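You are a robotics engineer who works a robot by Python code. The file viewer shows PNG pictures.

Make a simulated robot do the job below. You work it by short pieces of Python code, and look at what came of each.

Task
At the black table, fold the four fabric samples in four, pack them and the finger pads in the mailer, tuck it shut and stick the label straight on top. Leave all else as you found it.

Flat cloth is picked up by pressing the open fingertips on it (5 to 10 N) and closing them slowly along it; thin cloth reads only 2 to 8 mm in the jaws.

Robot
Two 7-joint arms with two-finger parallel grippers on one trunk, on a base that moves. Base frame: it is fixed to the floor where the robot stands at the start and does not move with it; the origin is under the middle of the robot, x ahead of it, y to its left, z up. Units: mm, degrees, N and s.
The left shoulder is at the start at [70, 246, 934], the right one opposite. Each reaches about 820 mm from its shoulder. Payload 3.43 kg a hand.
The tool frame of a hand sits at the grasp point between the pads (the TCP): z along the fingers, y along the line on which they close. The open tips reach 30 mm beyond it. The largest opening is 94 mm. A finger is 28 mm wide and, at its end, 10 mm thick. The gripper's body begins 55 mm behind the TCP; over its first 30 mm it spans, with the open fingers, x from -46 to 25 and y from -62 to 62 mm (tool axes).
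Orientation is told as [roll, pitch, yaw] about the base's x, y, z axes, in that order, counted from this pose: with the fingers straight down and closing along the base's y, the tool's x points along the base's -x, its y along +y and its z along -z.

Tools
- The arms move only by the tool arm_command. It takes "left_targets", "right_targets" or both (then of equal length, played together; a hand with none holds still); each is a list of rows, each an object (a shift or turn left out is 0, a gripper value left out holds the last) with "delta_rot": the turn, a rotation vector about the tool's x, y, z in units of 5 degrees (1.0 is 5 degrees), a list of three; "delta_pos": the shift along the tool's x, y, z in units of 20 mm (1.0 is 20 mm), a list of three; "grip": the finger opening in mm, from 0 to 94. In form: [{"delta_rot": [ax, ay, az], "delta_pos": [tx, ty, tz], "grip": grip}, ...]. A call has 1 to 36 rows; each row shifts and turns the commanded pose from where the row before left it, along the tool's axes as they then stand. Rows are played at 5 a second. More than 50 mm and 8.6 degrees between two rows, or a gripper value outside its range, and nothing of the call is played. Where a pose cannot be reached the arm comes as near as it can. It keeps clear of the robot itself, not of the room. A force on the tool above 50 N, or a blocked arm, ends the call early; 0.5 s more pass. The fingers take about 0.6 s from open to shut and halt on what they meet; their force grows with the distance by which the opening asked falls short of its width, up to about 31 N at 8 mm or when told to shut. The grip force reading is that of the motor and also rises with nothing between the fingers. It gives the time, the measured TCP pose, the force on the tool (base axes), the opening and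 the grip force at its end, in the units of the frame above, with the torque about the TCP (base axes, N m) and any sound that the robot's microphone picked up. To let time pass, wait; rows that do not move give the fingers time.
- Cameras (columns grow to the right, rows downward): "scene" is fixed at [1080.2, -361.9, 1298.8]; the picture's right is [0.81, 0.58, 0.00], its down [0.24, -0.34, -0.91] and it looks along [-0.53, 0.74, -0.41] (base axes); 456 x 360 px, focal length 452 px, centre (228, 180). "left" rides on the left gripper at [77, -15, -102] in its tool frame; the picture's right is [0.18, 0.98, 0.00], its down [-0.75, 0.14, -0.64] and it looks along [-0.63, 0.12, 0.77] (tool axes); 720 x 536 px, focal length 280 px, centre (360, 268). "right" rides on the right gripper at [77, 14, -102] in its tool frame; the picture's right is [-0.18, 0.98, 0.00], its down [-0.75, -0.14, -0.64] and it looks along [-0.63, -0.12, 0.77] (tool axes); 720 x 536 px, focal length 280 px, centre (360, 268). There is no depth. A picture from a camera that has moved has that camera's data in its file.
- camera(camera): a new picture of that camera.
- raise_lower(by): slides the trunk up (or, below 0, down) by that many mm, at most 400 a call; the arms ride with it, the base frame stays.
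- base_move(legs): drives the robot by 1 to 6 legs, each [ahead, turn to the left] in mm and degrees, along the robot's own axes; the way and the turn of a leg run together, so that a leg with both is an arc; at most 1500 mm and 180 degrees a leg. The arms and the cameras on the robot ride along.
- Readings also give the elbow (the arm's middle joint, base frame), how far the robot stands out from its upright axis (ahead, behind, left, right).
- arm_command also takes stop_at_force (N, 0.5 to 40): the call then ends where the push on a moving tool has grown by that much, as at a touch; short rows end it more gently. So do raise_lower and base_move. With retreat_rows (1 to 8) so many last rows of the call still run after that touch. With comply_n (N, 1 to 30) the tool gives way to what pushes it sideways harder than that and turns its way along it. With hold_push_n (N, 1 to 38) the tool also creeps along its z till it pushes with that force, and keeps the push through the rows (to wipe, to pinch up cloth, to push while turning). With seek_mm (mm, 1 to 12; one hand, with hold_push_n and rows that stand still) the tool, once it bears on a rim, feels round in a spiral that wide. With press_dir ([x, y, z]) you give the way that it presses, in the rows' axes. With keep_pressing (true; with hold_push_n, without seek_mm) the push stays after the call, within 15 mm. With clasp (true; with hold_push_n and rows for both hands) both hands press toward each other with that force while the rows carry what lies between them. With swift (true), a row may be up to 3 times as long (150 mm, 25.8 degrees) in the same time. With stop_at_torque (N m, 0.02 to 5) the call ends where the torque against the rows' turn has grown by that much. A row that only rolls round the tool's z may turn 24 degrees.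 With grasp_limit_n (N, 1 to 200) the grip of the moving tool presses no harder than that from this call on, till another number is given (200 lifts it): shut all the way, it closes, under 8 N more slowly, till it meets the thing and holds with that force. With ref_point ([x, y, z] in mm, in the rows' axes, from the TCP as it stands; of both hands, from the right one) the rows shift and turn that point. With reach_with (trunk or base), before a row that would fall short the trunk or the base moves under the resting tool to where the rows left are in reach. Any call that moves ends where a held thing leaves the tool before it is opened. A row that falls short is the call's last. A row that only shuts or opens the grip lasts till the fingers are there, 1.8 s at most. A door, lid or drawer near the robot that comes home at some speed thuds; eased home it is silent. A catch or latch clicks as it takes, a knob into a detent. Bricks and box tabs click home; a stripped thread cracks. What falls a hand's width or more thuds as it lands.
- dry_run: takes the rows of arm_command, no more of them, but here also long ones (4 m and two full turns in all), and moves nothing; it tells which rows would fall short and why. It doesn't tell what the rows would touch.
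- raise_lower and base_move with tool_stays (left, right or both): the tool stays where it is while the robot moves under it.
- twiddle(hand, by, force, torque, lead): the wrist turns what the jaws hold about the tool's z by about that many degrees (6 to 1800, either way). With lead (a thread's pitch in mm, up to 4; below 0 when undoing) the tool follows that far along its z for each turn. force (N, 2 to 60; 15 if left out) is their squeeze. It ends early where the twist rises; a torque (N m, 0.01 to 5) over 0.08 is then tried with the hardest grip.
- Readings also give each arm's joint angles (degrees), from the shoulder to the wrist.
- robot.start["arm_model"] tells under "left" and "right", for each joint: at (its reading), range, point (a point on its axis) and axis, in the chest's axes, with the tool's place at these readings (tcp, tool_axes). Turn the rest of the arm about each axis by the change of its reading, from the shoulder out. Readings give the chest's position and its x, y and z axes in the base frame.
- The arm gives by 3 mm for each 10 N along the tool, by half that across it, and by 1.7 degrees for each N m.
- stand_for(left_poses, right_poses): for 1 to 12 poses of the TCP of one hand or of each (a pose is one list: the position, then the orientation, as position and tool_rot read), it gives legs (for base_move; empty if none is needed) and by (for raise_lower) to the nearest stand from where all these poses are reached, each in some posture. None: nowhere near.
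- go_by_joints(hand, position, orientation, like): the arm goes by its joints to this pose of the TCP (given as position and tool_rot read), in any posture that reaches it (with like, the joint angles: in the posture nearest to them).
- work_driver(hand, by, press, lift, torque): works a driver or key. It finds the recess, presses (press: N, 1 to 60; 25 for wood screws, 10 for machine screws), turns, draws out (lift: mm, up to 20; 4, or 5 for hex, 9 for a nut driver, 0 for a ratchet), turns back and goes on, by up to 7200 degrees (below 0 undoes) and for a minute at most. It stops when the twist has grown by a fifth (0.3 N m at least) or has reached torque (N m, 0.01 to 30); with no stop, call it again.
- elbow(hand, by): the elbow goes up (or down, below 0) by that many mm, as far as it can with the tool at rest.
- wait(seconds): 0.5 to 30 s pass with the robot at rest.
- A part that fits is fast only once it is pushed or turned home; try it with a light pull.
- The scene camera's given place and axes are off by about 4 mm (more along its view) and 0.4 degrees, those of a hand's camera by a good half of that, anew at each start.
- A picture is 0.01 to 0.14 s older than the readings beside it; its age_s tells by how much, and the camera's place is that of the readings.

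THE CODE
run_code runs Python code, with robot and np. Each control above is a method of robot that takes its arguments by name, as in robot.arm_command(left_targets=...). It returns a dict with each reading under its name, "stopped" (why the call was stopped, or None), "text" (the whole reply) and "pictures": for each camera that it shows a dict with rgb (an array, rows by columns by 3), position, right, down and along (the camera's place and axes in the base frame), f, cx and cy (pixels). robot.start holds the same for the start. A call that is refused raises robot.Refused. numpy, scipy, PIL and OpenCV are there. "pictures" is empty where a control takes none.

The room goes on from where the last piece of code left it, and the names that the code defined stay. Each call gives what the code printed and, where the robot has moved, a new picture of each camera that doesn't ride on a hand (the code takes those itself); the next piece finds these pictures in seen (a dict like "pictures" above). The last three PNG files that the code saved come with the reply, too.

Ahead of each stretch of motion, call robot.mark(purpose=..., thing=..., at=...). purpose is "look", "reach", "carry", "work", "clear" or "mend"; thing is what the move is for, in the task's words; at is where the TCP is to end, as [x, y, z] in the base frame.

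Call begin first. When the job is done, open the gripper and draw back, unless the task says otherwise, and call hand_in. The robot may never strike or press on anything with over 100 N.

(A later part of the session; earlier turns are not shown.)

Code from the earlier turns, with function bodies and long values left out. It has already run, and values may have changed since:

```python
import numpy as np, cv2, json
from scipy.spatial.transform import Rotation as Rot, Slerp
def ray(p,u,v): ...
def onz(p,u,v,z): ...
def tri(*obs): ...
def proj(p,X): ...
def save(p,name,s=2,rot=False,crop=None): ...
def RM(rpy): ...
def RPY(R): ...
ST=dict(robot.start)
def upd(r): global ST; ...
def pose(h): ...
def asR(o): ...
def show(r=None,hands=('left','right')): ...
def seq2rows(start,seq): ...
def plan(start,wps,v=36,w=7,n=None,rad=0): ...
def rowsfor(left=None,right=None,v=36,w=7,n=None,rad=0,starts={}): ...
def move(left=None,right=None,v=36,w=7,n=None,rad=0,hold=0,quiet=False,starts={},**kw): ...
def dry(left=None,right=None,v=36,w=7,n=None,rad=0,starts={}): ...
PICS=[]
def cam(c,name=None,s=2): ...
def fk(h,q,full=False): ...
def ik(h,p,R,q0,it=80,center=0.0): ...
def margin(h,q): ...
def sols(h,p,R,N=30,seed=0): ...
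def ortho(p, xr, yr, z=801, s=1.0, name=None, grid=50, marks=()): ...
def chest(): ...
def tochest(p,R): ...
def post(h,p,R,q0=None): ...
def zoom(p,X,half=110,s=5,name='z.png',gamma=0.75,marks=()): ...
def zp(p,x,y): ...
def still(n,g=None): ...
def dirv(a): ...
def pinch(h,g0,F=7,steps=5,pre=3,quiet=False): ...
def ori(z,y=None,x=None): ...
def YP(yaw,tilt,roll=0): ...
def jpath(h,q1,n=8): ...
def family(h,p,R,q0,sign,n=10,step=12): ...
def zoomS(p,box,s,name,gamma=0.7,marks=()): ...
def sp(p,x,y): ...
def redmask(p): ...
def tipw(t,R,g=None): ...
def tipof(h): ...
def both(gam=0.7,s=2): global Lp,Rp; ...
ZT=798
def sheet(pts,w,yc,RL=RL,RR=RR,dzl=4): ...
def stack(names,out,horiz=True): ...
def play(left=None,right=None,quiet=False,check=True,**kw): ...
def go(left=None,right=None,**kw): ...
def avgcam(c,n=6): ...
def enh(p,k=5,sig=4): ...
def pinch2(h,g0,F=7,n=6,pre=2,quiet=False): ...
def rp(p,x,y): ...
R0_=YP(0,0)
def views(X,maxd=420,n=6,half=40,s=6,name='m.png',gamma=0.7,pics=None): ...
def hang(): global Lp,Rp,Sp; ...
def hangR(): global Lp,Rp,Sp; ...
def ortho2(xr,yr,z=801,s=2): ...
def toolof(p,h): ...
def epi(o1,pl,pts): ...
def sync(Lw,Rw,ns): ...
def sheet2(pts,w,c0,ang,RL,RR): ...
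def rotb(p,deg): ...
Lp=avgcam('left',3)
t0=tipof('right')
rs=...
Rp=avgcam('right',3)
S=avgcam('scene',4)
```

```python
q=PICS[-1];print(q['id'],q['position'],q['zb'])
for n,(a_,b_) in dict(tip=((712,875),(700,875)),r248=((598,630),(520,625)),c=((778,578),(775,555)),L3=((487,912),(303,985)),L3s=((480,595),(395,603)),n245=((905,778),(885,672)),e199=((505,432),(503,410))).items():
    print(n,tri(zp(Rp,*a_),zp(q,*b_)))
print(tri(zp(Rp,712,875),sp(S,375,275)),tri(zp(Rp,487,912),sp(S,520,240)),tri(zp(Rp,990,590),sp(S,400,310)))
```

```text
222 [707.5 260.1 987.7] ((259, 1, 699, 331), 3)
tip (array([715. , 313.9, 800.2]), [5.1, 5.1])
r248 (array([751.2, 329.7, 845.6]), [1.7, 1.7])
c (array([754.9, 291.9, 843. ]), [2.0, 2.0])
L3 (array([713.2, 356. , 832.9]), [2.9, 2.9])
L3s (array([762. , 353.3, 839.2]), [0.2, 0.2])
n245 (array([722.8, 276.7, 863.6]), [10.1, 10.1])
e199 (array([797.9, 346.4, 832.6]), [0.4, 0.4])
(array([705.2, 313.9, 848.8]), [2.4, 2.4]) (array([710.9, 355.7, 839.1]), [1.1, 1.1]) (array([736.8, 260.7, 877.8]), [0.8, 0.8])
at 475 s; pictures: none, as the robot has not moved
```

```python
Rk=YP(18,0);c=np.array([723.,315,0])
robot.mark(purpose='mend',thing='teal fabric sample',at=[723,315,872])
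go(right=[tipw(c+[2,0,885],Rk,30),tipw(c+[0,0,841],Rk,30)],v=20,rad=15,quiet=True)
Rp=cam('right');zoom(Rp,tipof('right'),110,4,'a.png',0.6)
r=upd(robot.arm_command(right_targets=[dict(delta_pos=[0.002*(-1)**i,0,0],grip=g) for i,g in enumerate((22,14,7,0,0))]+still(1,0)));show(r,['right'])
Rp=cam('right');zoom(Rp,tipof('right'),110,4,'b.png',0.6);stack(['a.png','b.png'],'r.png')
```

```text
t 479.3 stopped: None base [401.8, 680.2, -0.4] chest [396.9, 679.0, 1186.5]
  right [722.4, 315.6, 871.1] [0.1, 0.1, 18.2] F [0.1, -0.1, 0.5] T [0.01, -0.02, 0.02] w 1.7 gf 30.3 J [94.0, 96.7, 61.1, 132.4, -82.6, -85.9, 45.1] el [457.0, 142.0, 1172.0]
  >> right joints allow a turn about the tool's z of: [120.0, -210.0]
at 479 s; pictures: scene, r.png
```

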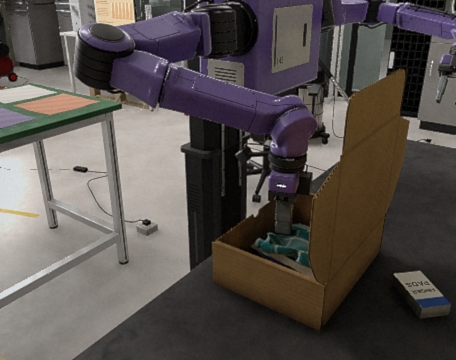

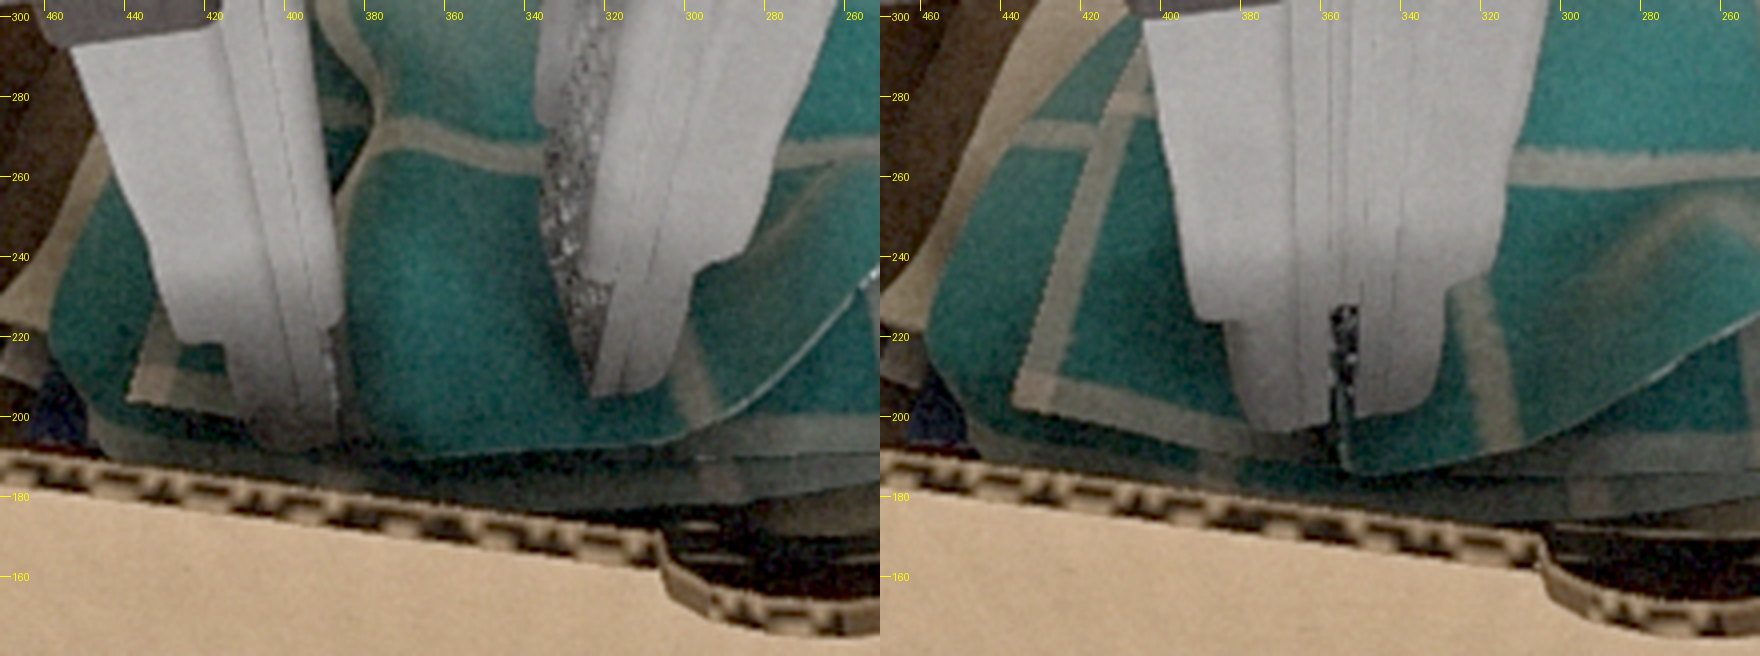

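```python
robot.mark(purpose='mend',thing='teal fabric sample',at=[723,348,875])
go(right=[tipw([723,326,853],YP(12,0)),tipw([723,343,853],YP(4,0)),tipw([723,348,846],YP(2,0))],v=11,rad=5,quiet=True)
Rp=cam('right');zoom(Rp,tipof('right'),140,3,'a.png',0.6)
robot.mark(purpose='clear',thing='teal fabric sample',at=[765,310,1000])
t0=tipof('right');R2_=YP(2,0)
rs=[tipw(t0+d,R2_,g) for d,g in(([0,3,1],9),([0,7,4],17),([0,9,14],22),([0,8,36],24),([6,0,66],28),([20,-16,98],30),([42,-38,120],30))]
play(right=rs)
Rp=avgcam('right',3);zoom(Rp,[770,310,845],160,4,'r.png',0.6);S=avgcam('scene',4);zoomS(S,(235,200,325,290),10,'s.png',0.6)
```

```text
t 483.0 stopped: None base [401.8, 680.2, -0.4] chest [396.7, 679.0, 1186.5]
  right [765.3, 310.3, 996.4] [-0.1, 0.2, 1.8] F [-0.2, 0.3, 0.1] T [-0.06, -0.06, 0.01] w 30.9 gf 0.1 J [106.7, 93.7, 73.7, 129.1, -54.5, -111.1, 69.5] el [476.0, 142.0, 1181.0]
  >> right joints allow a turn about the tool's z of: [100.0, -240.0]
at 483 s; pictures: scene, a.png, r.png, s.png
```

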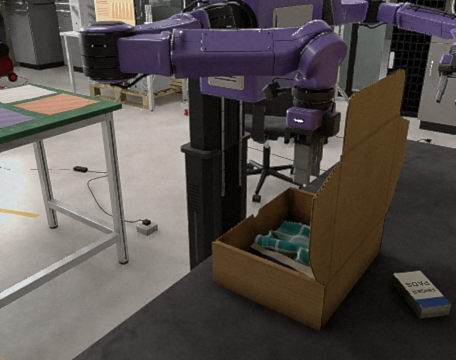

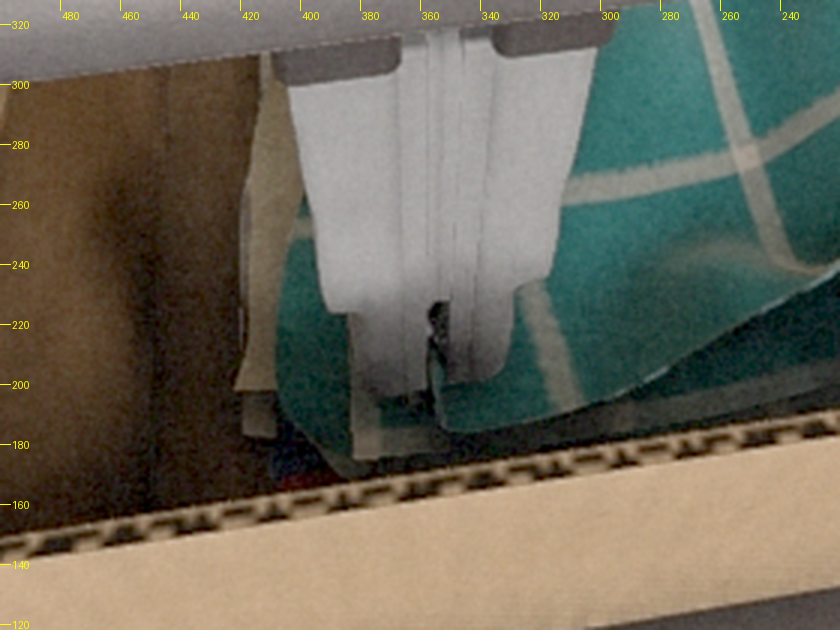

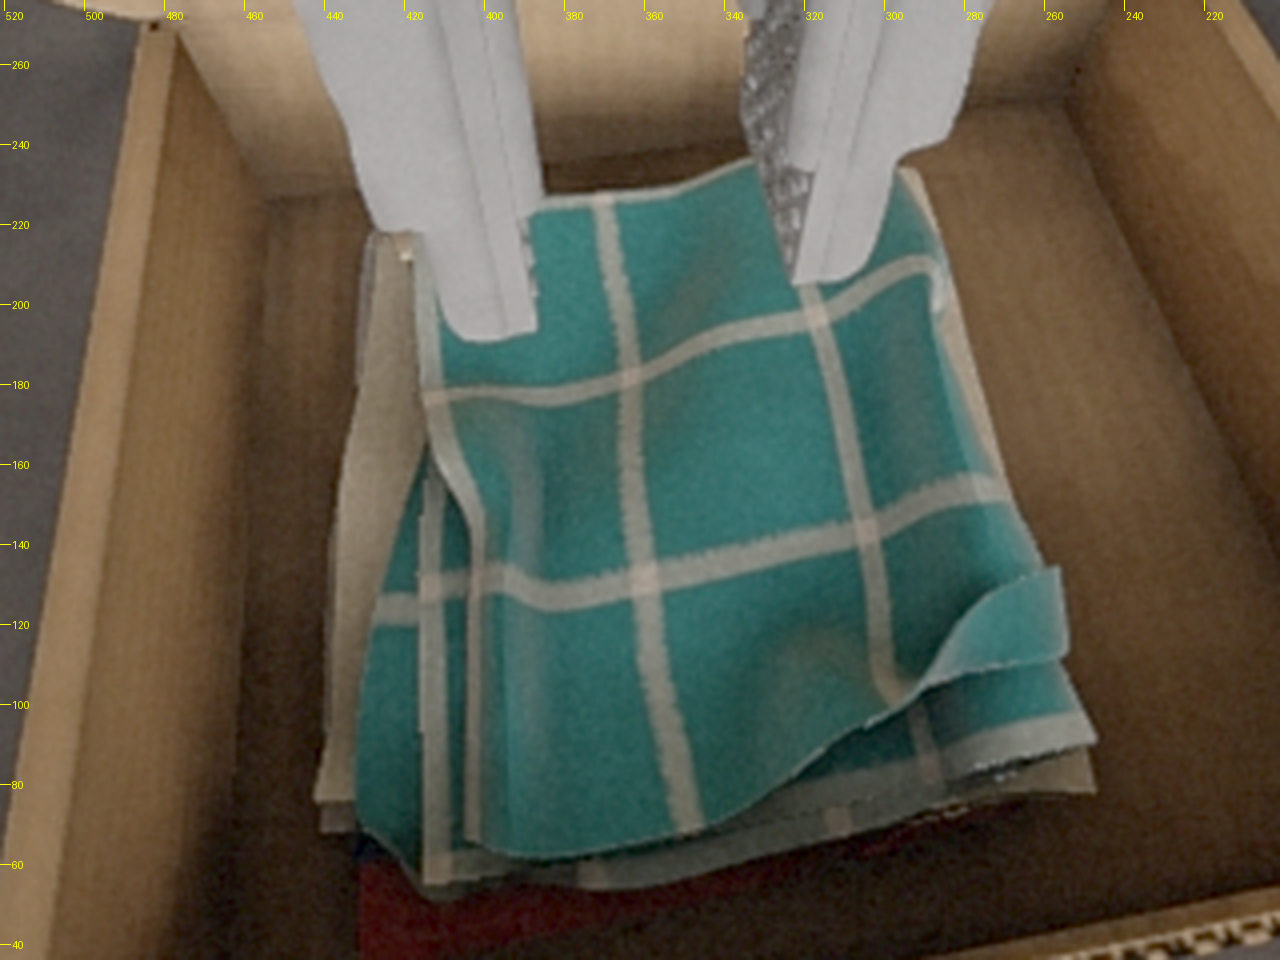

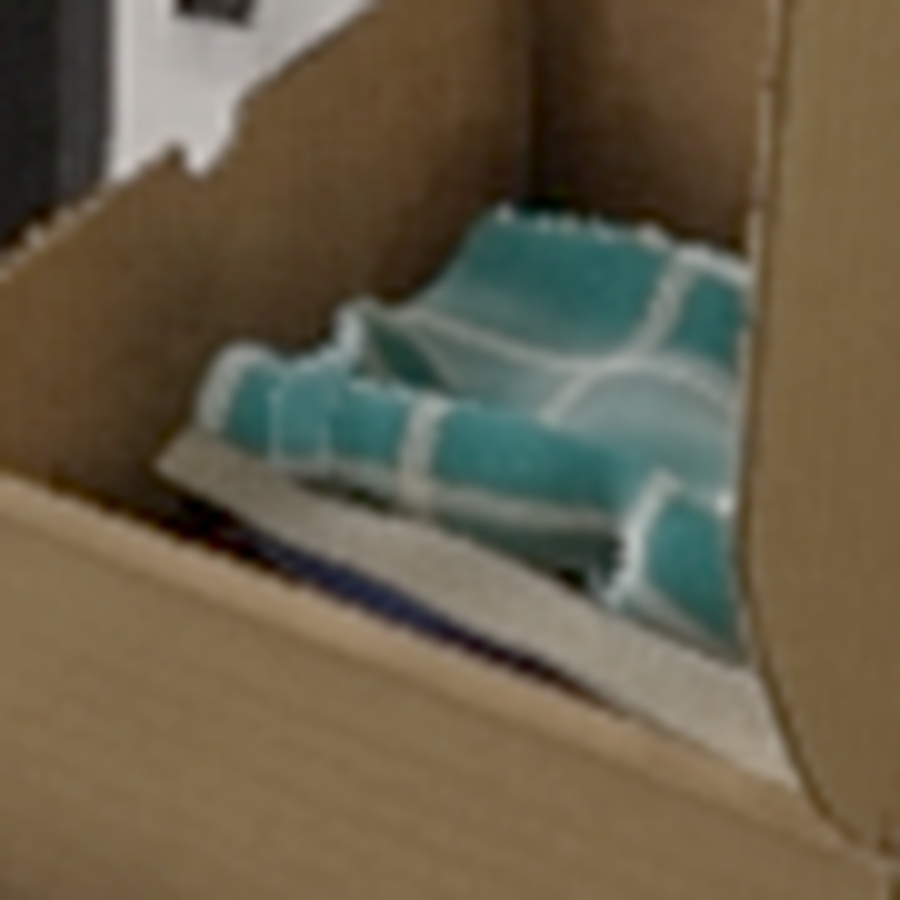

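```python
S=avgcam('scene',8);zoomS(S,(385,262,456,326),14,'s.png',0.7)
views([985,310,815],maxd=700,n=6,half=75,gamma=0.6)
ortho(Rp,(660,900),(130,430),889,3,'o.png',grid=20)
print([l for l in ST['text'].split('\n') if l.startswith(('stands','trunk','chest'))])
```

```text
['trunk travel left (down, up): [-767.0, 73.0]', 'stands out: [510.0, 270.0, 590.0, 600.0]', 'chest position: [396.7, 679.0, 1186.5]', 'chest axes: [[1.0, -0.0048, 0.0001], [0.0048, 1.0, -0.0001], [-0.0001, 0.0001, 1.0]]']
at 483 s; pictures: s.png, m.png, o.png
```

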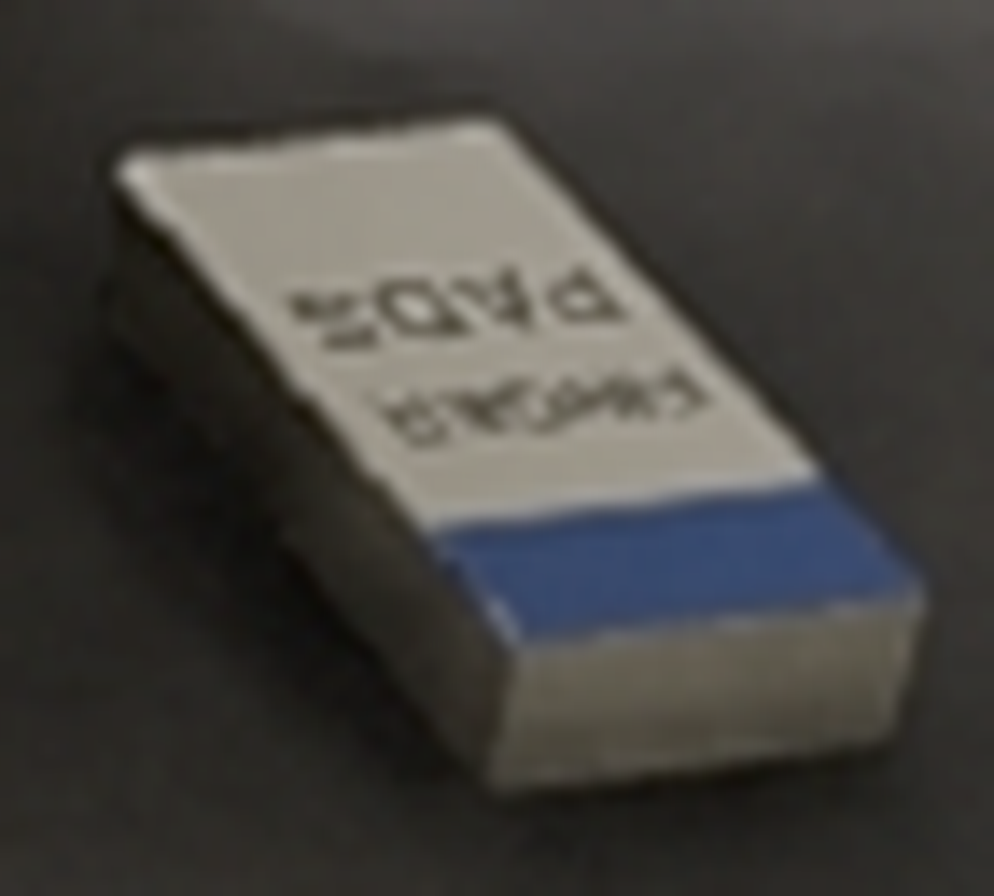

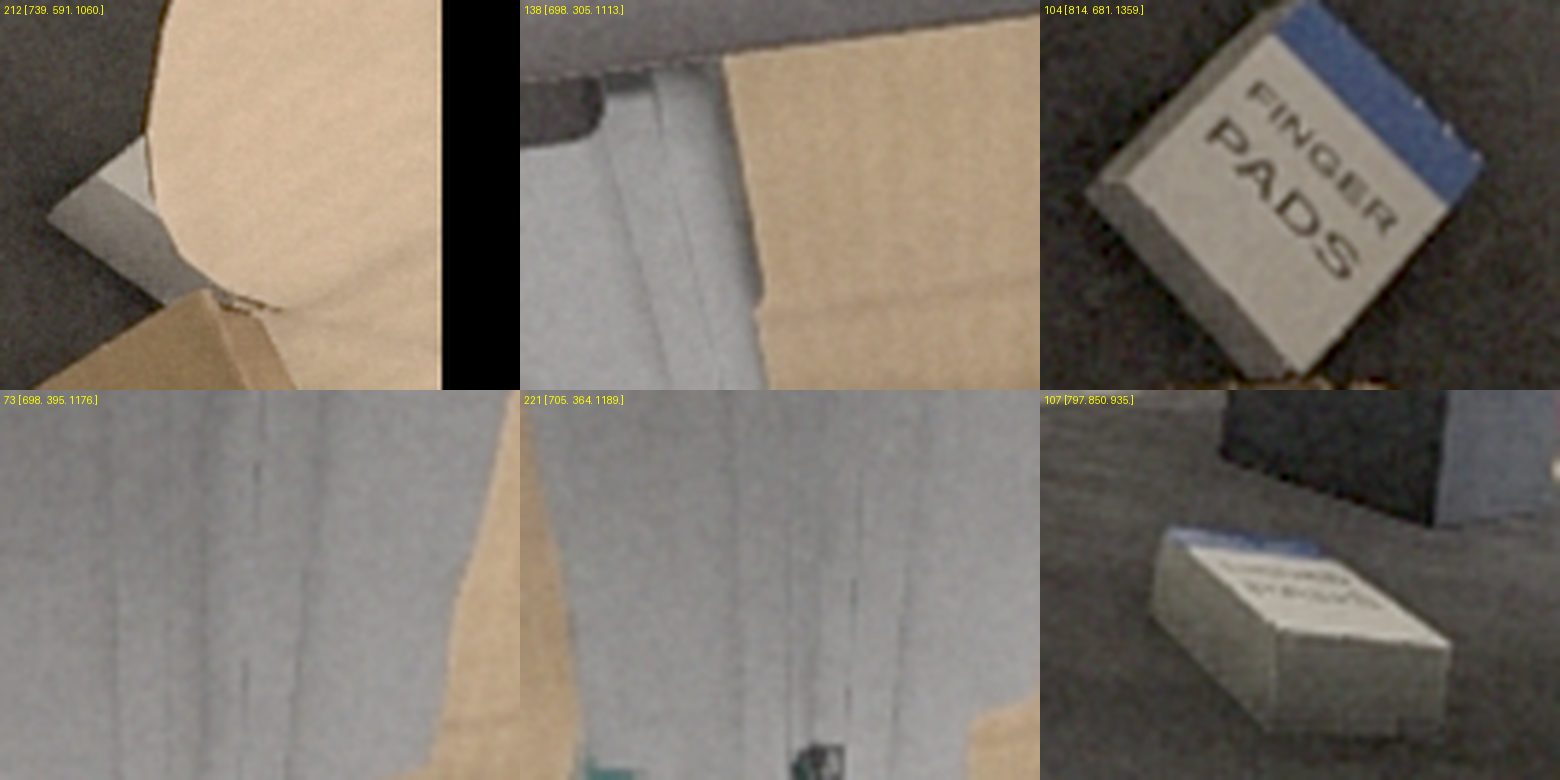

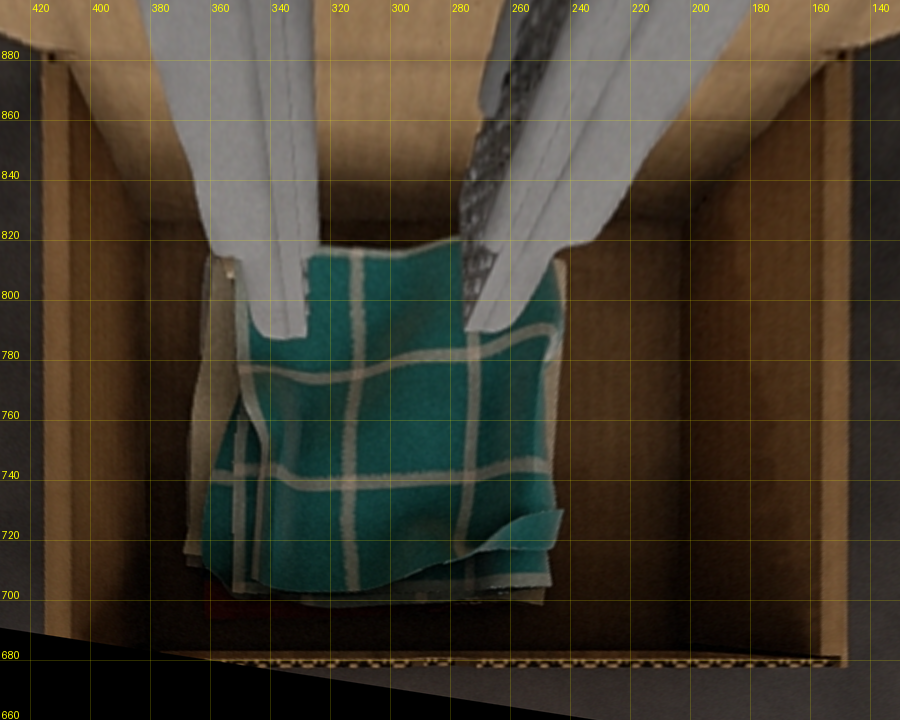

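```python
P={p['id']:p for p in PICS}
A=tri(sp(S,112,165),zp(P[104],1300-1040,375),zp(P[107],1451-1040,645-390))
B=tri(sp(S,500,118),zp(P[104],1127-1040,181),zp(P[107],1277-1040,625-390))
C=tri(sp(S,930,588),zp(P[107],1167-1040,529-390))
D=tri(sp(S,518,650),zp(P[104],1485-1040,160),zp(P[107],1322-1040,543-390))
print(A,B,C,D,sep='\n')
for z in (820,825):
    Q=[onz(*sp(S,*q),z) for q in((112,165),(500,118),(930,588),(518,650))];print(np.round(Q),[round(np.linalg.norm(Q[i]-Q[(i+1)%4]),1) for i in range(4)])
    Q=[onz(*zp(P[104],*q),z) for q in((260,375),(87,181),(445,160))];print(np.round(Q),np.linalg.norm(Q[0]-Q[1]),np.linalg.norm(Q[0]-Q[2]))
b=onz(*sp(S,495,795),ZT);print(b,[ (z,np.linalg.norm(onz(*sp(S,518,650),z)[:2]-b[:2]).round(1)) for z in(816,818,820,822,824,826)])
```

```text
(array([934.8, 331.2, 822.2]), [3.7, 3.9, 5.5])
(array([971. , 366.5, 823.3]), [4.4, 4.1, 6.1])
(array([1031. ,  312.4,  819.6]), [3.7, 3.7])
(array([999.1, 266.1, 823. ]), [3.7, 4.9, 7.0])
[[ 933.  341.  820.]
 [ 970.  380.  820.]
 [1034.  315.  820.]
 [ 999.  276.  820.]] [np.float64(53.6), np.float64(91.3), np.float64(52.2), np.float64(92.1)]
[[ 937.  325.  820.]
 [ 974.  360.  820.]
 [1005.  260.  820.]] 50.31792648067759 94.37079194033697
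[[ 935.  334.  825.]
 [ 971.  372.  825.]
 [1035.  308.  825.]
 [1000.  270.  825.]] [np.float64(53.0), np.float64(90.4), np.float64(51.7), np.float64(91.2)]
[[ 936.  329.  825.]
 [ 972.  363.  825.]
 [1003.  264.  825.]] 49.85098209982494 93.49504220072733
[999.4 278.4 798. ] [(816, np.float64(3.5)), (818, np.float64(1.2)), (820, np.float64(2.2)), (822, np.float64(4.8)), (824, np.float64(7.4)), (826, np.float64(10.1))]
at 483 s; pictures: none, as the robot has not moved
```

```python
def rotb(p,deg,b=None):
    b=np.array(ST['chest position']) if b is None else np.array(b);b=np.array([b[0],b[1],0.]);return Rot.from_euler('z',deg,degrees=True).apply(np.array(p,float)-b)+b
pre=rotb([998,335,950],90);print(pre)
robot.mark(purpose='reach',thing='finger pads',at=[998,335,950])
r=go(left=[(pre,YP(-135,0),72)],v=32,w=7)
def armpts(h):
    c,A=chest();P_,Q,pts,_=fk(h,np.array(ST[h+'_joint angles']),True);return [A@p+c for p in pts]
print(np.round([rotb(p,-90) for p in armpts('left')]))
print(np.round([rotb(p,-90) for p in armpts('right')]))
```

```text
[ 740.7 1280.3  950. ]
t 485.5 stopped: None base [401.8, 680.2, -0.4] chest [397.1, 678.9, 1186.5]
  left [741.6, 1280.8, 950.4] [0.1, -0.1, -135.4] F [-0.5, 0.1, 0.3] T [-0.02, -0.09, 0.01] w 71.7 gf 0.1 J [111.9, 108.2, 66.7, 99.0, -62.5, -107.7, -108.4] el [414.0, 1209.0, 1152.0]
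  >> left joints allow a turn about the tool's z of: [60.0, -280.0]
[[ 574.  608. 1187.]
 [ 643.  608. 1187.]
 [ 726.  633. 1176.]
 [ 927.  662. 1152.]
 [ 970.  560. 1146.]
 [ 999.  334. 1140.]
 [ 999.  334. 1085.]]
[[ 220.  610. 1187.]
 [ 150.  610. 1187.]
 [  64.  616. 1185.]
 [-140.  600. 1181.]
 [-103.  495. 1183.]
 [  29.  310. 1186.]
 [  29.  310. 1131.]]
at 485 s; pictures: scene
```

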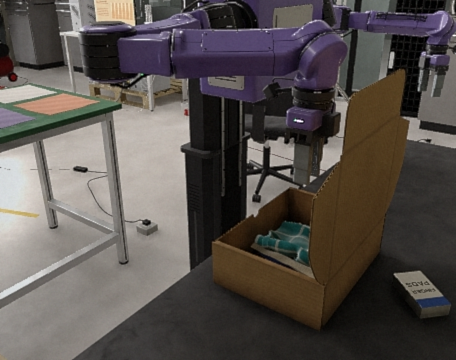

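```python
r=upd(robot.base_move(legs=[[0,-90]]));show(r)
Lp=avgcam('left',2);save(Lp,'l.png',2,True);ortho(Lp,(900,1080),(220,400),820,4,'o.png',grid=20)
```

```text
t 489.7 stopped: None base [398.5, 678.7, -90.2] chest [397.1, 678.9, 1186.5]
  left [998.6, 334.9, 950.4] [0.1, -0.1, 134.7] F [0.1, 0.2, 0.2] T [-0.05, 0.01, 0.02] w 71.7 gf 0.0 J [111.8, 108.4, 66.8, 99.2, -62.5, -107.8, -108.3] el [927.0, 662.0, 1151.0]
  right [27.7, 310.4, 995.7] [0.0, 0.2, -88.2] F [0.1, -0.4, 0.4] T [0.01, 0.02, 0.02] w 30.9 gf 0.0 J [106.7, 93.8, 73.6, 129.1, -54.7, -110.9, 69.3] el [-141.0, 600.0, 1181.0]
at 490 s; pictures: scene, l.png, o.png
```

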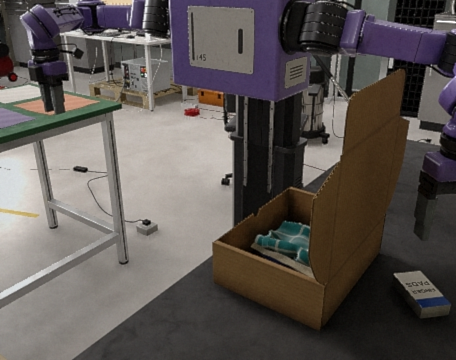

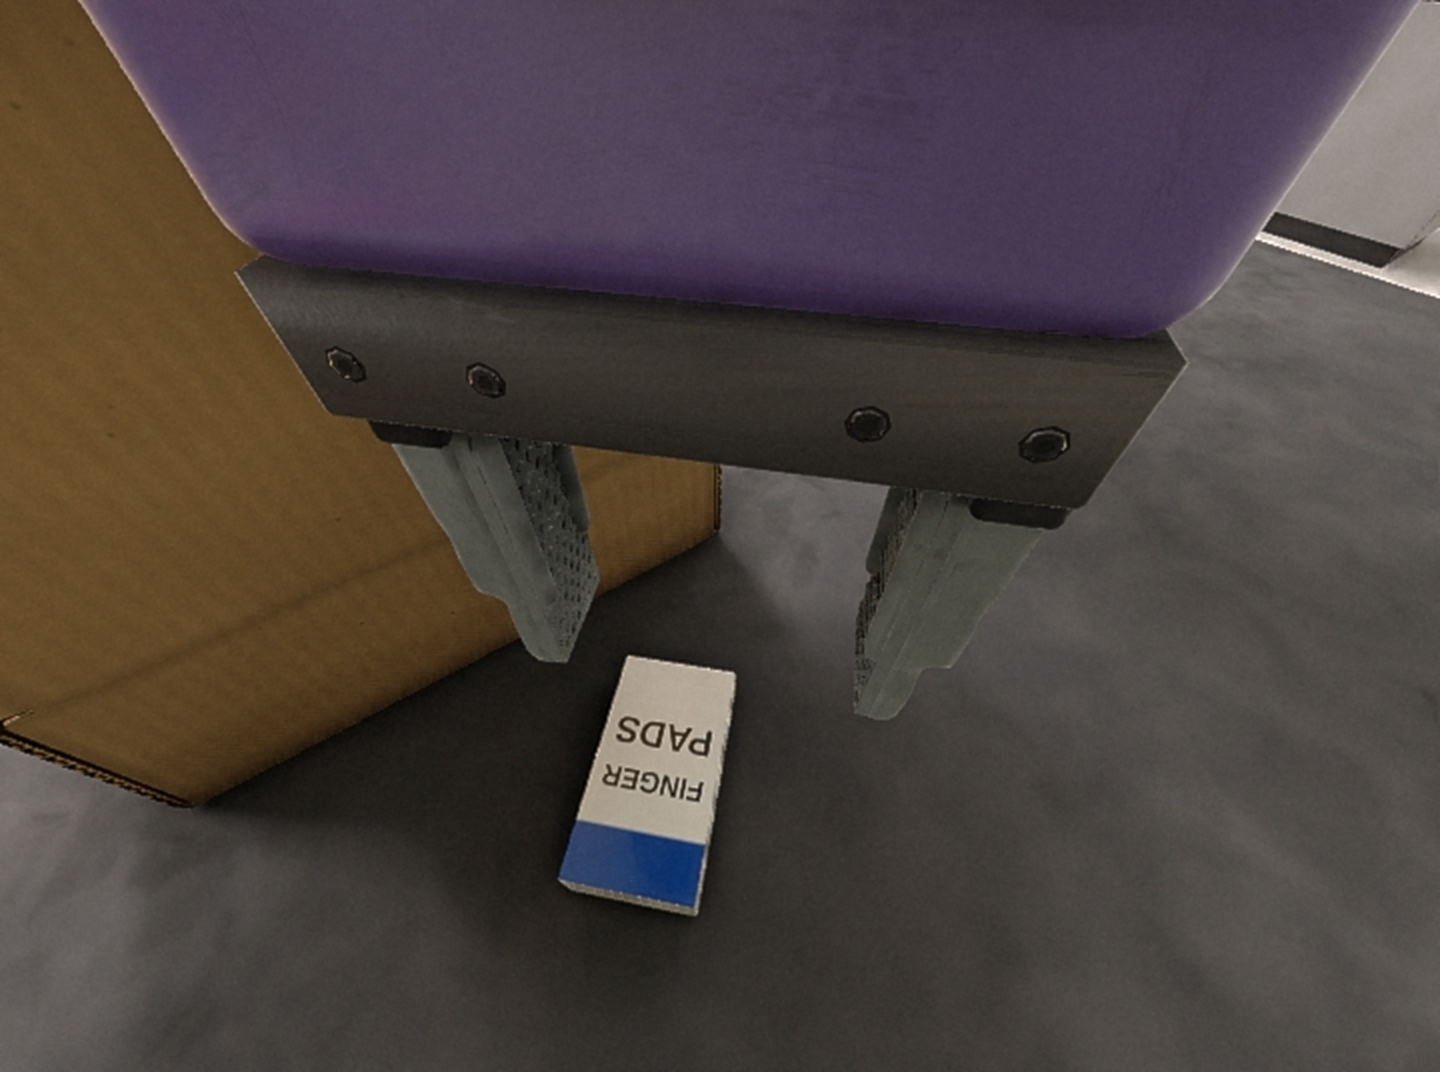

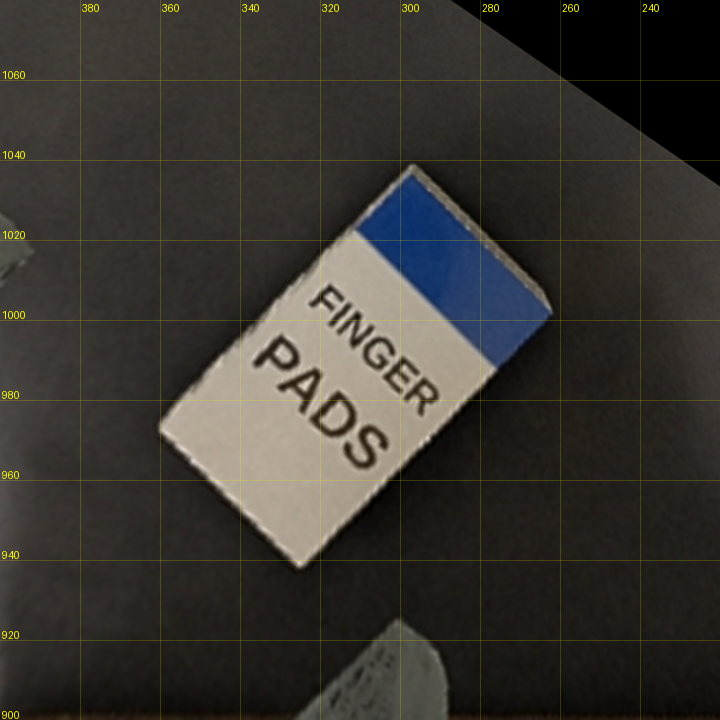

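```python
Rq=YP(135.2,0);c=np.array([987.3,311.2,0])
robot.mark(purpose='reach',thing='finger pads',at=[987,311,837])
go(left=[tipw(c+[1,1,850],Rq,68),tipw(c+[0,0,807],Rq,68)],v=22,rad=20,quiet=True)
r=upd(robot.arm_command(left_targets=[dict(delta_pos=[0,0,0],grip=44)]));show(r,['left'])
Lp=cam('left');zoom(Lp,tipof('left'),170,3,'l.png')
print(np.round(armpts('left')))
```

```text
t 493.0 stopped: None base [398.5, 678.7, -90.1] chest [397.1, 678.7, 1186.5]
  left [987.4, 311.1, 837.2] [0.0, 0.0, 135.3] F [0.3, 0.4, 0.4] T [-0.08, 0.04, 0.01] w 48.6 gf 18.0 J [108.2, 97.0, 48.1, 90.7, -70.6, -78.3, -117.2] el [933.0, 613.0, 1164.0]
  >> left joints allow a turn about the tool's z of: [50.0, -290.0]
[[ 574.  608. 1187.]
 [ 643.  608. 1187.]
 [ 729.  617. 1183.]
 [ 933.  613. 1164.]
 [ 971.  518. 1119.]
 [ 988.  311. 1027.]
 [ 988.  311.  972.]]
at 493 s; pictures: scene, l.png
```

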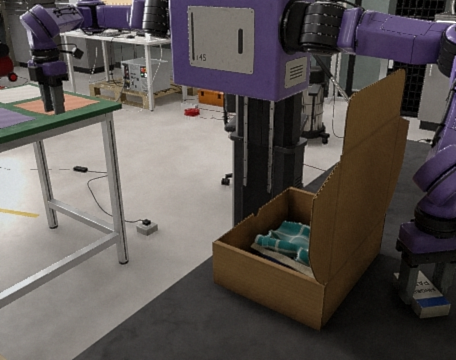

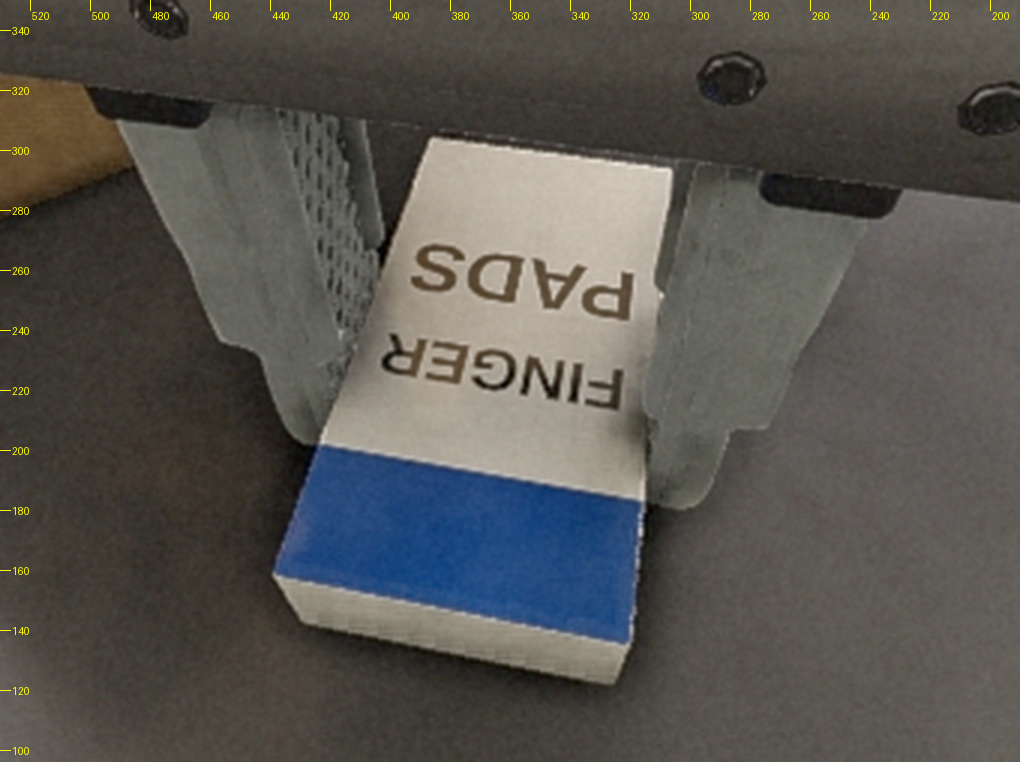

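```python
print(ST.keys())
print(pose('left')); print(pose('right'))
p=cam('scene'); save(p,'s.png',2)
p=cam('left'); save(p,'l.png',1.5,True)
```

```text
dict_keys(['stopped', 'text', 'time', 'left_position', 'left_tool_rot', 'left_contact_force', 'left_ft_torque', 'left_width', 'left_grip_force', 'left_joint angles', 'left_elbow', 'right_position', 'right_tool_rot', 'right_contact_force', 'right_ft_torque', 'right_width', 'right_grip_force', 'right_joint angles', 'right_elbow', 'trunk travel left (down, up)', 'robot x, y, heading', 'stands out', 'chest position', 'chest axes', 'pictures', 'arm_model', "left joints allow a turn about the tool's z of", 'left_mean force', 'right_mean force', "right joints allow a turn about the tool's z of", 'left hand out of reach, approached as far as the arm can', 'right hand out of reach, approached as far as the arm can'])
(array([987.4, 311.1, 837.2]), array([[ 0.7, -0.7,  0. ],
       [-0.7, -0.7,  0. ],
       [ 0. ,  0. , -1. ]]))
(array([ 28. , 309.9, 995.6]), array([[-0.,  1., -0.],
       [ 1.,  0.,  0.],
       [ 0., -0., -1.]]))
at 493 s; pictures: s.png, l.png
```

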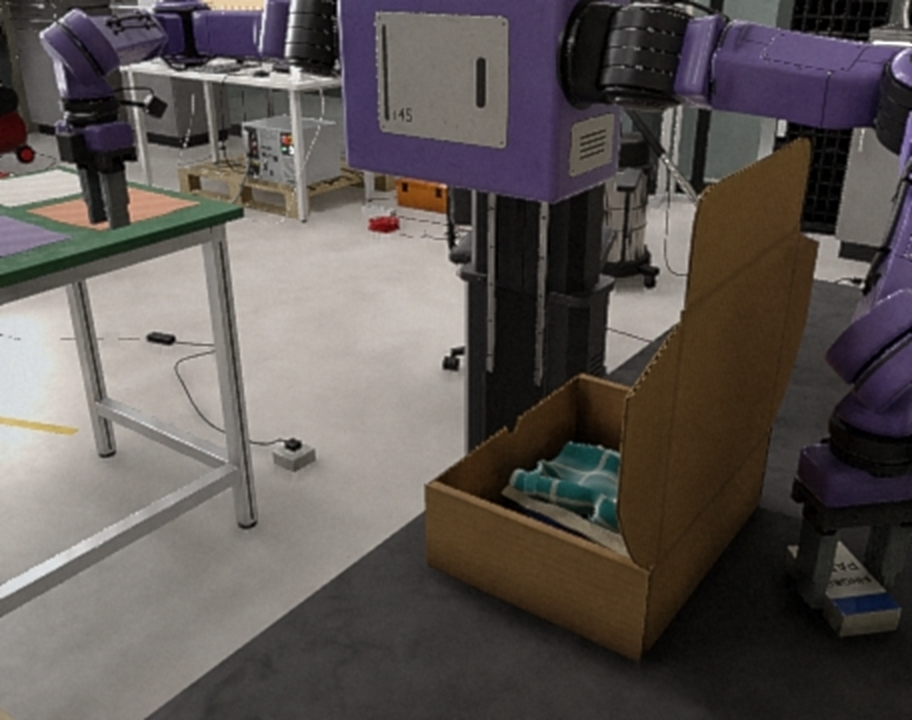

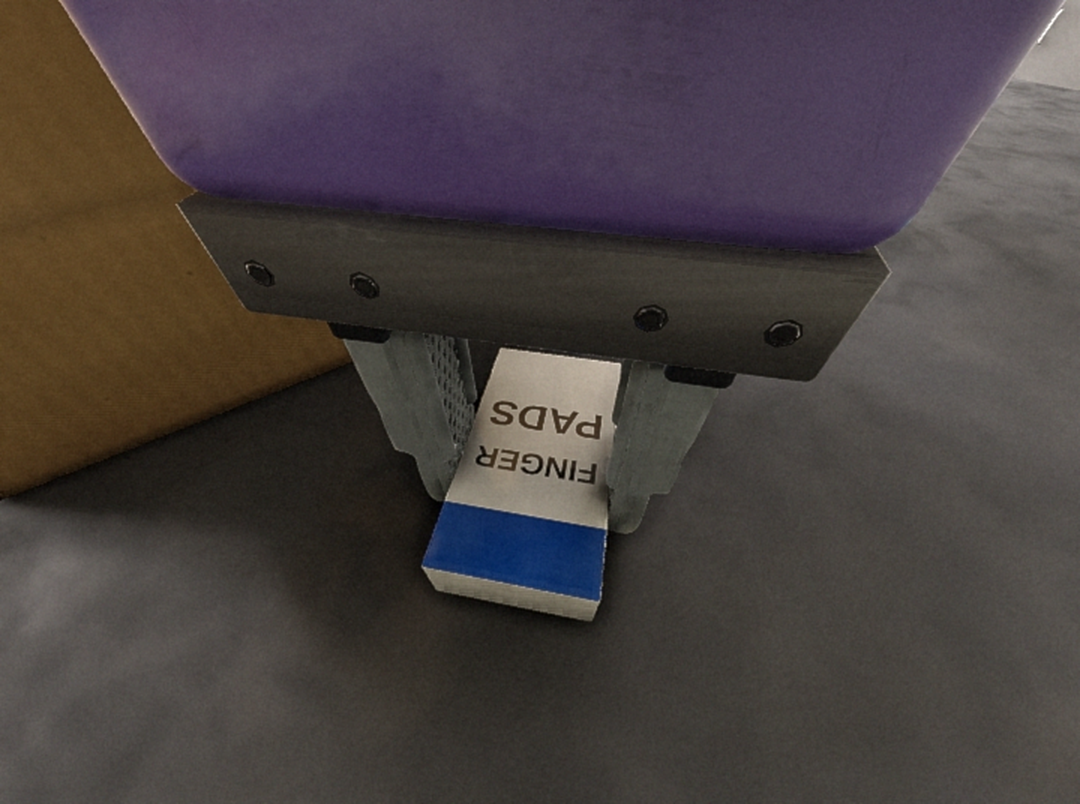

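```python
print(ST['left_joint angles'],ST['right_joint angles'],ST['robot x, y, heading'],ST['stands out'])
print([np.round(a) for a in armpts('left')])
print([ (j['range']) for j in robot.start['arm_model']['left']['joints']] if 'joints' in robot.start['arm_model']['left'] else robot.start['arm_model']['left'])
```

```text
[108.2, 97.0, 48.1, 90.7, -70.6, -78.3, -117.2] [106.7, 93.8, 73.6, 129.1, -54.7, -110.9, 69.4] [398.5, 678.7, -90.1] [430.0, 270.0, 680.0, 600.0]
[array([ 574.,  608., 1187.]), array([ 643.,  608., 1187.]), array([ 729.,  617., 1183.]), array([ 933.,  613., 1164.]), array([ 971.,  518., 1119.]), array([ 988.,  311., 1027.]), array([988., 311., 972.])]
{'at': [161.6, -17.93, -43.1, 95.06, 56.75, -100.79, -11.58], 'range': [[-66.0, 170.0], [-23.0, 147.0], [-147.0, 147.0], [2.0, 144.0], [-164.0, 164.0], [-164.0, 164.0], [-172.0, 172.0]], 'point': [[69.9, 177.0, 0.1], [69.9, 246.2, 0.1], [96.0, 219.5, 78.5], [179.3, 176.3, 260.6], [268.3, 241.2, 275.4], [434.3, 394.6, 250.3], [434.3, 394.6, 195.3]], 'axis': [[0.0, -1.0, -0.0001], [-0.9489, 0.0, 0.3155], [-0.3002, 0.3079, -0.9028], [-0.5775, 0.6947, 0.4289], [-0.7298, -0.6747, 0.1102], [0.1741, -0.8479, 0.5008], [-0.0002, 0.0007, 1.0]], 'slides': [False, False, False, False, False, False, False], 'tcp': [434.3, 394.5, 60.3], 'tool_axes': [[-1.0, -0.0004, -0.0002], [-0.0004, 1.0, -0.0007], [0.0002, -0.0007, -1.0]]}
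at 493 s; pictures: none, as the robot has not moved
```

```python
def liddist(P):
    # distance of point to lid silhouette (plane x=883)
    y,z=P[1],P[2]
    d=[]
    for (y0,y1,z0,z1) in((88,478,889,1089),(160,403,889,1172)):
        d.append(np.linalg.norm([P[0]-883,max(y0-y,0,y-y1),max(z0-z,0,z-z1)]))
    return min(d)
def simarm(h,seq,q0=None):
    c,A=chest();q=np.array(ST[h+'_joint angles']) if q0 is None else q0;out=[]
    for p,R,g in seq:
        q,e=ik(h,A.T@(p-c),A.T@R,q,60,0.0)
        pts=[A@x+c for x in fk(h,q,True)[2]]
        out.append((q.copy(),e,pts,p,R))
    return out
def armclear(pts,p):
    ch=[pts[1],pts[3],pts[4],pts[5],pts[6],p]
    return min(liddist(a+(b-a)*t) for a,b in zip(ch[:-1],ch[1:]) for t in np.linspace(0,1,8))
wps=[((995,330,915),YP(135,0)),((1000,470,960),YP(150,0)),((930,600,985),YP(185,0)),((790,560,1000),YP(225,0)),((600,370,1030),YP(265,0))]
seq=plan(pose('left'),wps,v=36,w=7,rad=40)
print(len(seq))
for q,e,pts,p,R in simarm('left',seq)[::2]:
    print(np.round(p),np.round(q),round(e,3),'el',np.round(pts[3]),'clr',round(armclear(pts,p)))
print(robot.dry_run(**rowsfor(wps,None,36,7,None,40))['text'])
```

```text
25
[991. 319. 871.] [ 110.  102.   53.   94.  -70.  -88. -114.] 0.0 el [ 931.  636. 1157.] clr 95
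[996. 356. 921.] [ 111.  112.   64.  102.  -67. -103. -108.] 0.0 el [ 921.  682. 1144.] clr 101
[998. 422. 944.] [ 108.  125.   72.  111.  -65. -111. -102.] 0.0 el [ 896.  742. 1133.] clr 110
[991. 484. 962.] [ 104.  137.   79.  119.  -61. -115.  -96.] 0.0 el [ 861.  793. 1134.] clr 108
[965. 535. 973.] [  95.  147.   84.  128.  -60. -110.  -87.] 0.046 el [ 826.  833. 1162.] clr 94
[936. 583. 982.] [ 72. 147.  89. 138. -58. -87. -90.] 0.386 el [ 826.  823. 1256.] clr 44
[895. 590. 989.] [ 63. 147.  90. 144. -57. -78. -78.] 0.478 el [ 826.  810. 1288.] clr 40
[847. 576. 994.] [ 78. 147.  91. 144. -58. -94. -46.] 0.311 el [ 826.  829. 1235.] clr 37
[798. 559. 999.] [  91.  147.   91.  144.  -53. -111.  -14.] 0.314 el [ 826.  834. 1183.] clr 47
[ 749.  519. 1006.] [  95.  147.   91.  144.  -49. -116.   15.] 0.478 el [ 826.  833. 1169.] clr 53
[ 699.  469. 1014.] [  90.  136.   98.  144.  -46. -111.   43.] 0.644 el [ 866.  795. 1191.] clr 67
[ 650.  420. 1022.] [  80.   98.  108.  144.  -46. -112.   82.] 0.352 el [ 934.  615. 1197.] clr 100
[ 600.  370. 1030.] [  80.   72.  108.  144.  -44. -120.  110.] 0.045 el [ 910.  492. 1175.] clr 61
left hand would fall short: row 9, 10, 11, 12, 13, 14, 15, 16, 17, 18, 19, 20, 21, 22, 23, 24, 25 (row 9: joint 2 at its end (1 is at the shoulder); short by 6.0 mm and 1.0 degrees; the last pose is in reach with the trunk moved by -50.0 mm; with reach_with the robot looks for a place from which the rows are in reach)
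at 493 s; pictures: scene
```

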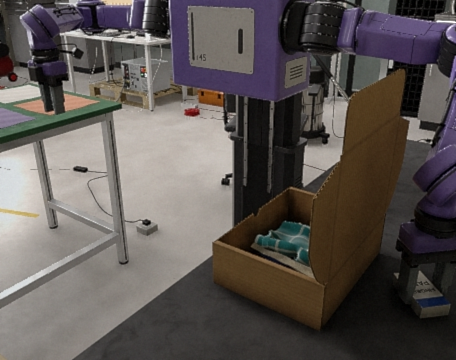

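```python
def simarm(h,seq,q0=None,dz=0):
    c,A=chest();c=c+[0,0,dz];q=np.array(ST[h+'_joint angles']) if q0 is None else q0;out=[]
    for p,R,g in seq:
        q,e=ik(h,A.T@(p-c),A.T@R,q,60,0.0)
        pts=[A@x+c for x in fk(h,q,True)[2]]
        out.append((q.copy(),e,pts,p,R))
    return out
st=pose('left');st=(st[0]+[0,0,68],st[1])
wps=[((1000,311,1050),YP(150,0)),((1000,305,1235),YP(175,0)),((900,290,1262),YP(200,0)),((700,260,1250),YP(240,0)),((560,250,1225),YP(265,0))]
seq=plan(st,wps,v=40,w=8,rad=50)
print(len(seq))
for q,e,pts,p,R in simarm('left',seq,dz=68)[::2]:
    print(np.round(p),np.round(q),round(e,3),'el',np.round(pts[3]),'clr',round(armclear(pts,p)))
# old pictures of the wooden table
print(len(PICS),[ (p['id'],np.round(p['position'])) for p in PICS if p['cx']==360 and p['position'][1]<100][:20])
```

```text
21
[991. 311. 943.] [ 111.  101.   54.   93.  -69.  -88. -110.] 0.0 el [ 932.  628. 1228.] clr 99
[ 997.  311. 1019.] [ 113.  103.   64.   96.  -62. -106.  -96.] 0.0 el [ 931.  640. 1226.] clr 111
[1000.  310. 1095.] [ 114.  102.   75.   95.  -51. -123.  -78.] 0.0 el [ 932.  634. 1234.] clr 117
[1000.  307. 1171.] [ 114.   98.   86.   92.  -37. -142.  -55.] 0.0 el [ 934.  616. 1248.] clr 117
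[ 983.  303. 1231.] [ 107.   93.  102.   89.  -17. -164.  -22.] 0.007 el [ 934.  595. 1264.] clr 116
[ 929.  294. 1254.] [  5. 147. 147.  96. 124.  90.  56.] 0.204 el [ 814.  601. 1490.] clr 94
[ 860.  284. 1259.] [  8. 147. 147. 106. 123.  91.  83.] 0.426 el [ 814.  617. 1490.] clr 90
[ 785.  273. 1255.] [ 11. 147. 147. 116. 123.  90. 113.] 0.681 el [ 814.  626. 1489.] clr 114
[ 710.  262. 1249.] [ 11. 147. 147. 124. 124.  91. 145.] 0.983 el [ 814.  629. 1489.] clr 104
[ 635.  255. 1238.] [ 90.  58. 120. 114.  31. 161. 149.] 0.0 el [ 873.  430. 1268.] clr 101
[ 560.  250. 1225.] [ 86.  44. 122. 112.  24. 164. 170.] 0.001 el [ 824.  380. 1254.] clr 101
229 [(1, array([ 412.,    4., 1391.]))]
at 493 s; pictures: none, as the robot has not moved
```

```python
def lean(yaw,head,t):
    # hand of yaw 'yaw', fingers leaned by t toward world heading 'head'
    ax=np.array([np.sin(np.radians(head)),-np.cos(np.radians(head)),0.])
    return Rot.from_rotvec(ax*np.radians(t)).as_matrix()@YP(yaw,0)
print(np.round(lean(0,0,30)[:,2],2),np.round(YP(0,30)[:,2],2))
wps=[((1005,295,1040),lean(150,-55,12)),((1010,240,1235),lean(180,-65,35)),((900,190,1275),lean(205,-72,42)),((700,160,1270),lean(245,-90,40)),((560,190,1220),lean(268,-100,30))]
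seq=plan(st,wps,v=42,w=8,rad=50)
print(len(seq))
for q,e,pts,p,R in simarm('left',seq,dz=68)[::2]:
    print(np.round(p),np.round(q),round(e,3),'el',np.round(pts[3]),'wr',np.round(pts[5]),'clr',round(armclear(pts,p)))
p=[q for q in PICS if q['id']==1][0];save(p,'a.png',1.5,True)
```

```text
[ 0.5  0.  -0.9] [ 0.5  0.  -0.9]
21
[993. 306. 946.] [ 111.  102.   54.   95.  -73.  -85. -110.] 0.0 el [ 931.  636. 1225.] wr [ 987.  317. 1136.] clr 96
[1003.  295. 1028.] [114. 107.  65. 101. -73. -96. -96.] 0.0 el [ 928.  656. 1219.] wr [ 982.  325. 1215.] clr 103
[1007.  275. 1109.] [ 118.  108.   74.  103.  -71. -101.  -83.] 0.0 el [ 927.  659. 1218.] wr [ 980.  334. 1288.] clr 113
[1009.  253. 1190.] [ 121.  105.   82.  103.  -72. -103.  -69.] 0.0 el [ 930.  646. 1226.] wr [ 971.  339. 1355.] clr 126
[ 981.  227. 1244.] [ 123.  101.   85.  105.  -73. -103.  -50.] 0.0 el [ 933.  628. 1238.] wr [ 938.  332. 1397.] clr 122
[ 919.  200. 1267.] [ 123.   96.   86.  110.  -74. -100.  -26.] 0.0 el [ 934.  607. 1252.] wr [ 879.  317. 1411.] clr 101
[ 852.  183. 1274.] [ 122.   90.   86.  114.  -72. -101.   -1.] 0.0 el [ 933.  581. 1268.] wr [ 821.  302. 1418.] clr 106
[ 782.  172. 1272.] [ 122.   84.   86.  117.  -70. -100.   23.] 0.0 el [ 927.  554. 1285.] wr [ 766.  292. 1419.] clr 142
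[ 712.  164. 1268.] [121.  77.  85. 120. -70. -96.  46.] 0.0 el [ 918.  524. 1301.] wr [ 710.  286. 1414.] clr 169
[ 637.  173. 1248.] [121.  67.  83. 122. -67. -96.  70.] 0.0 el [ 898.  486. 1323.] wr [ 643.  283. 1403.] clr 172
[ 560.  190. 1220.] [120.  57.  81. 122. -64. -93.  93.] 0.0 el [ 868.  446. 1344.] wr [ 577.  284. 1385.] clr 178
at 493 s; pictures: a.png
```

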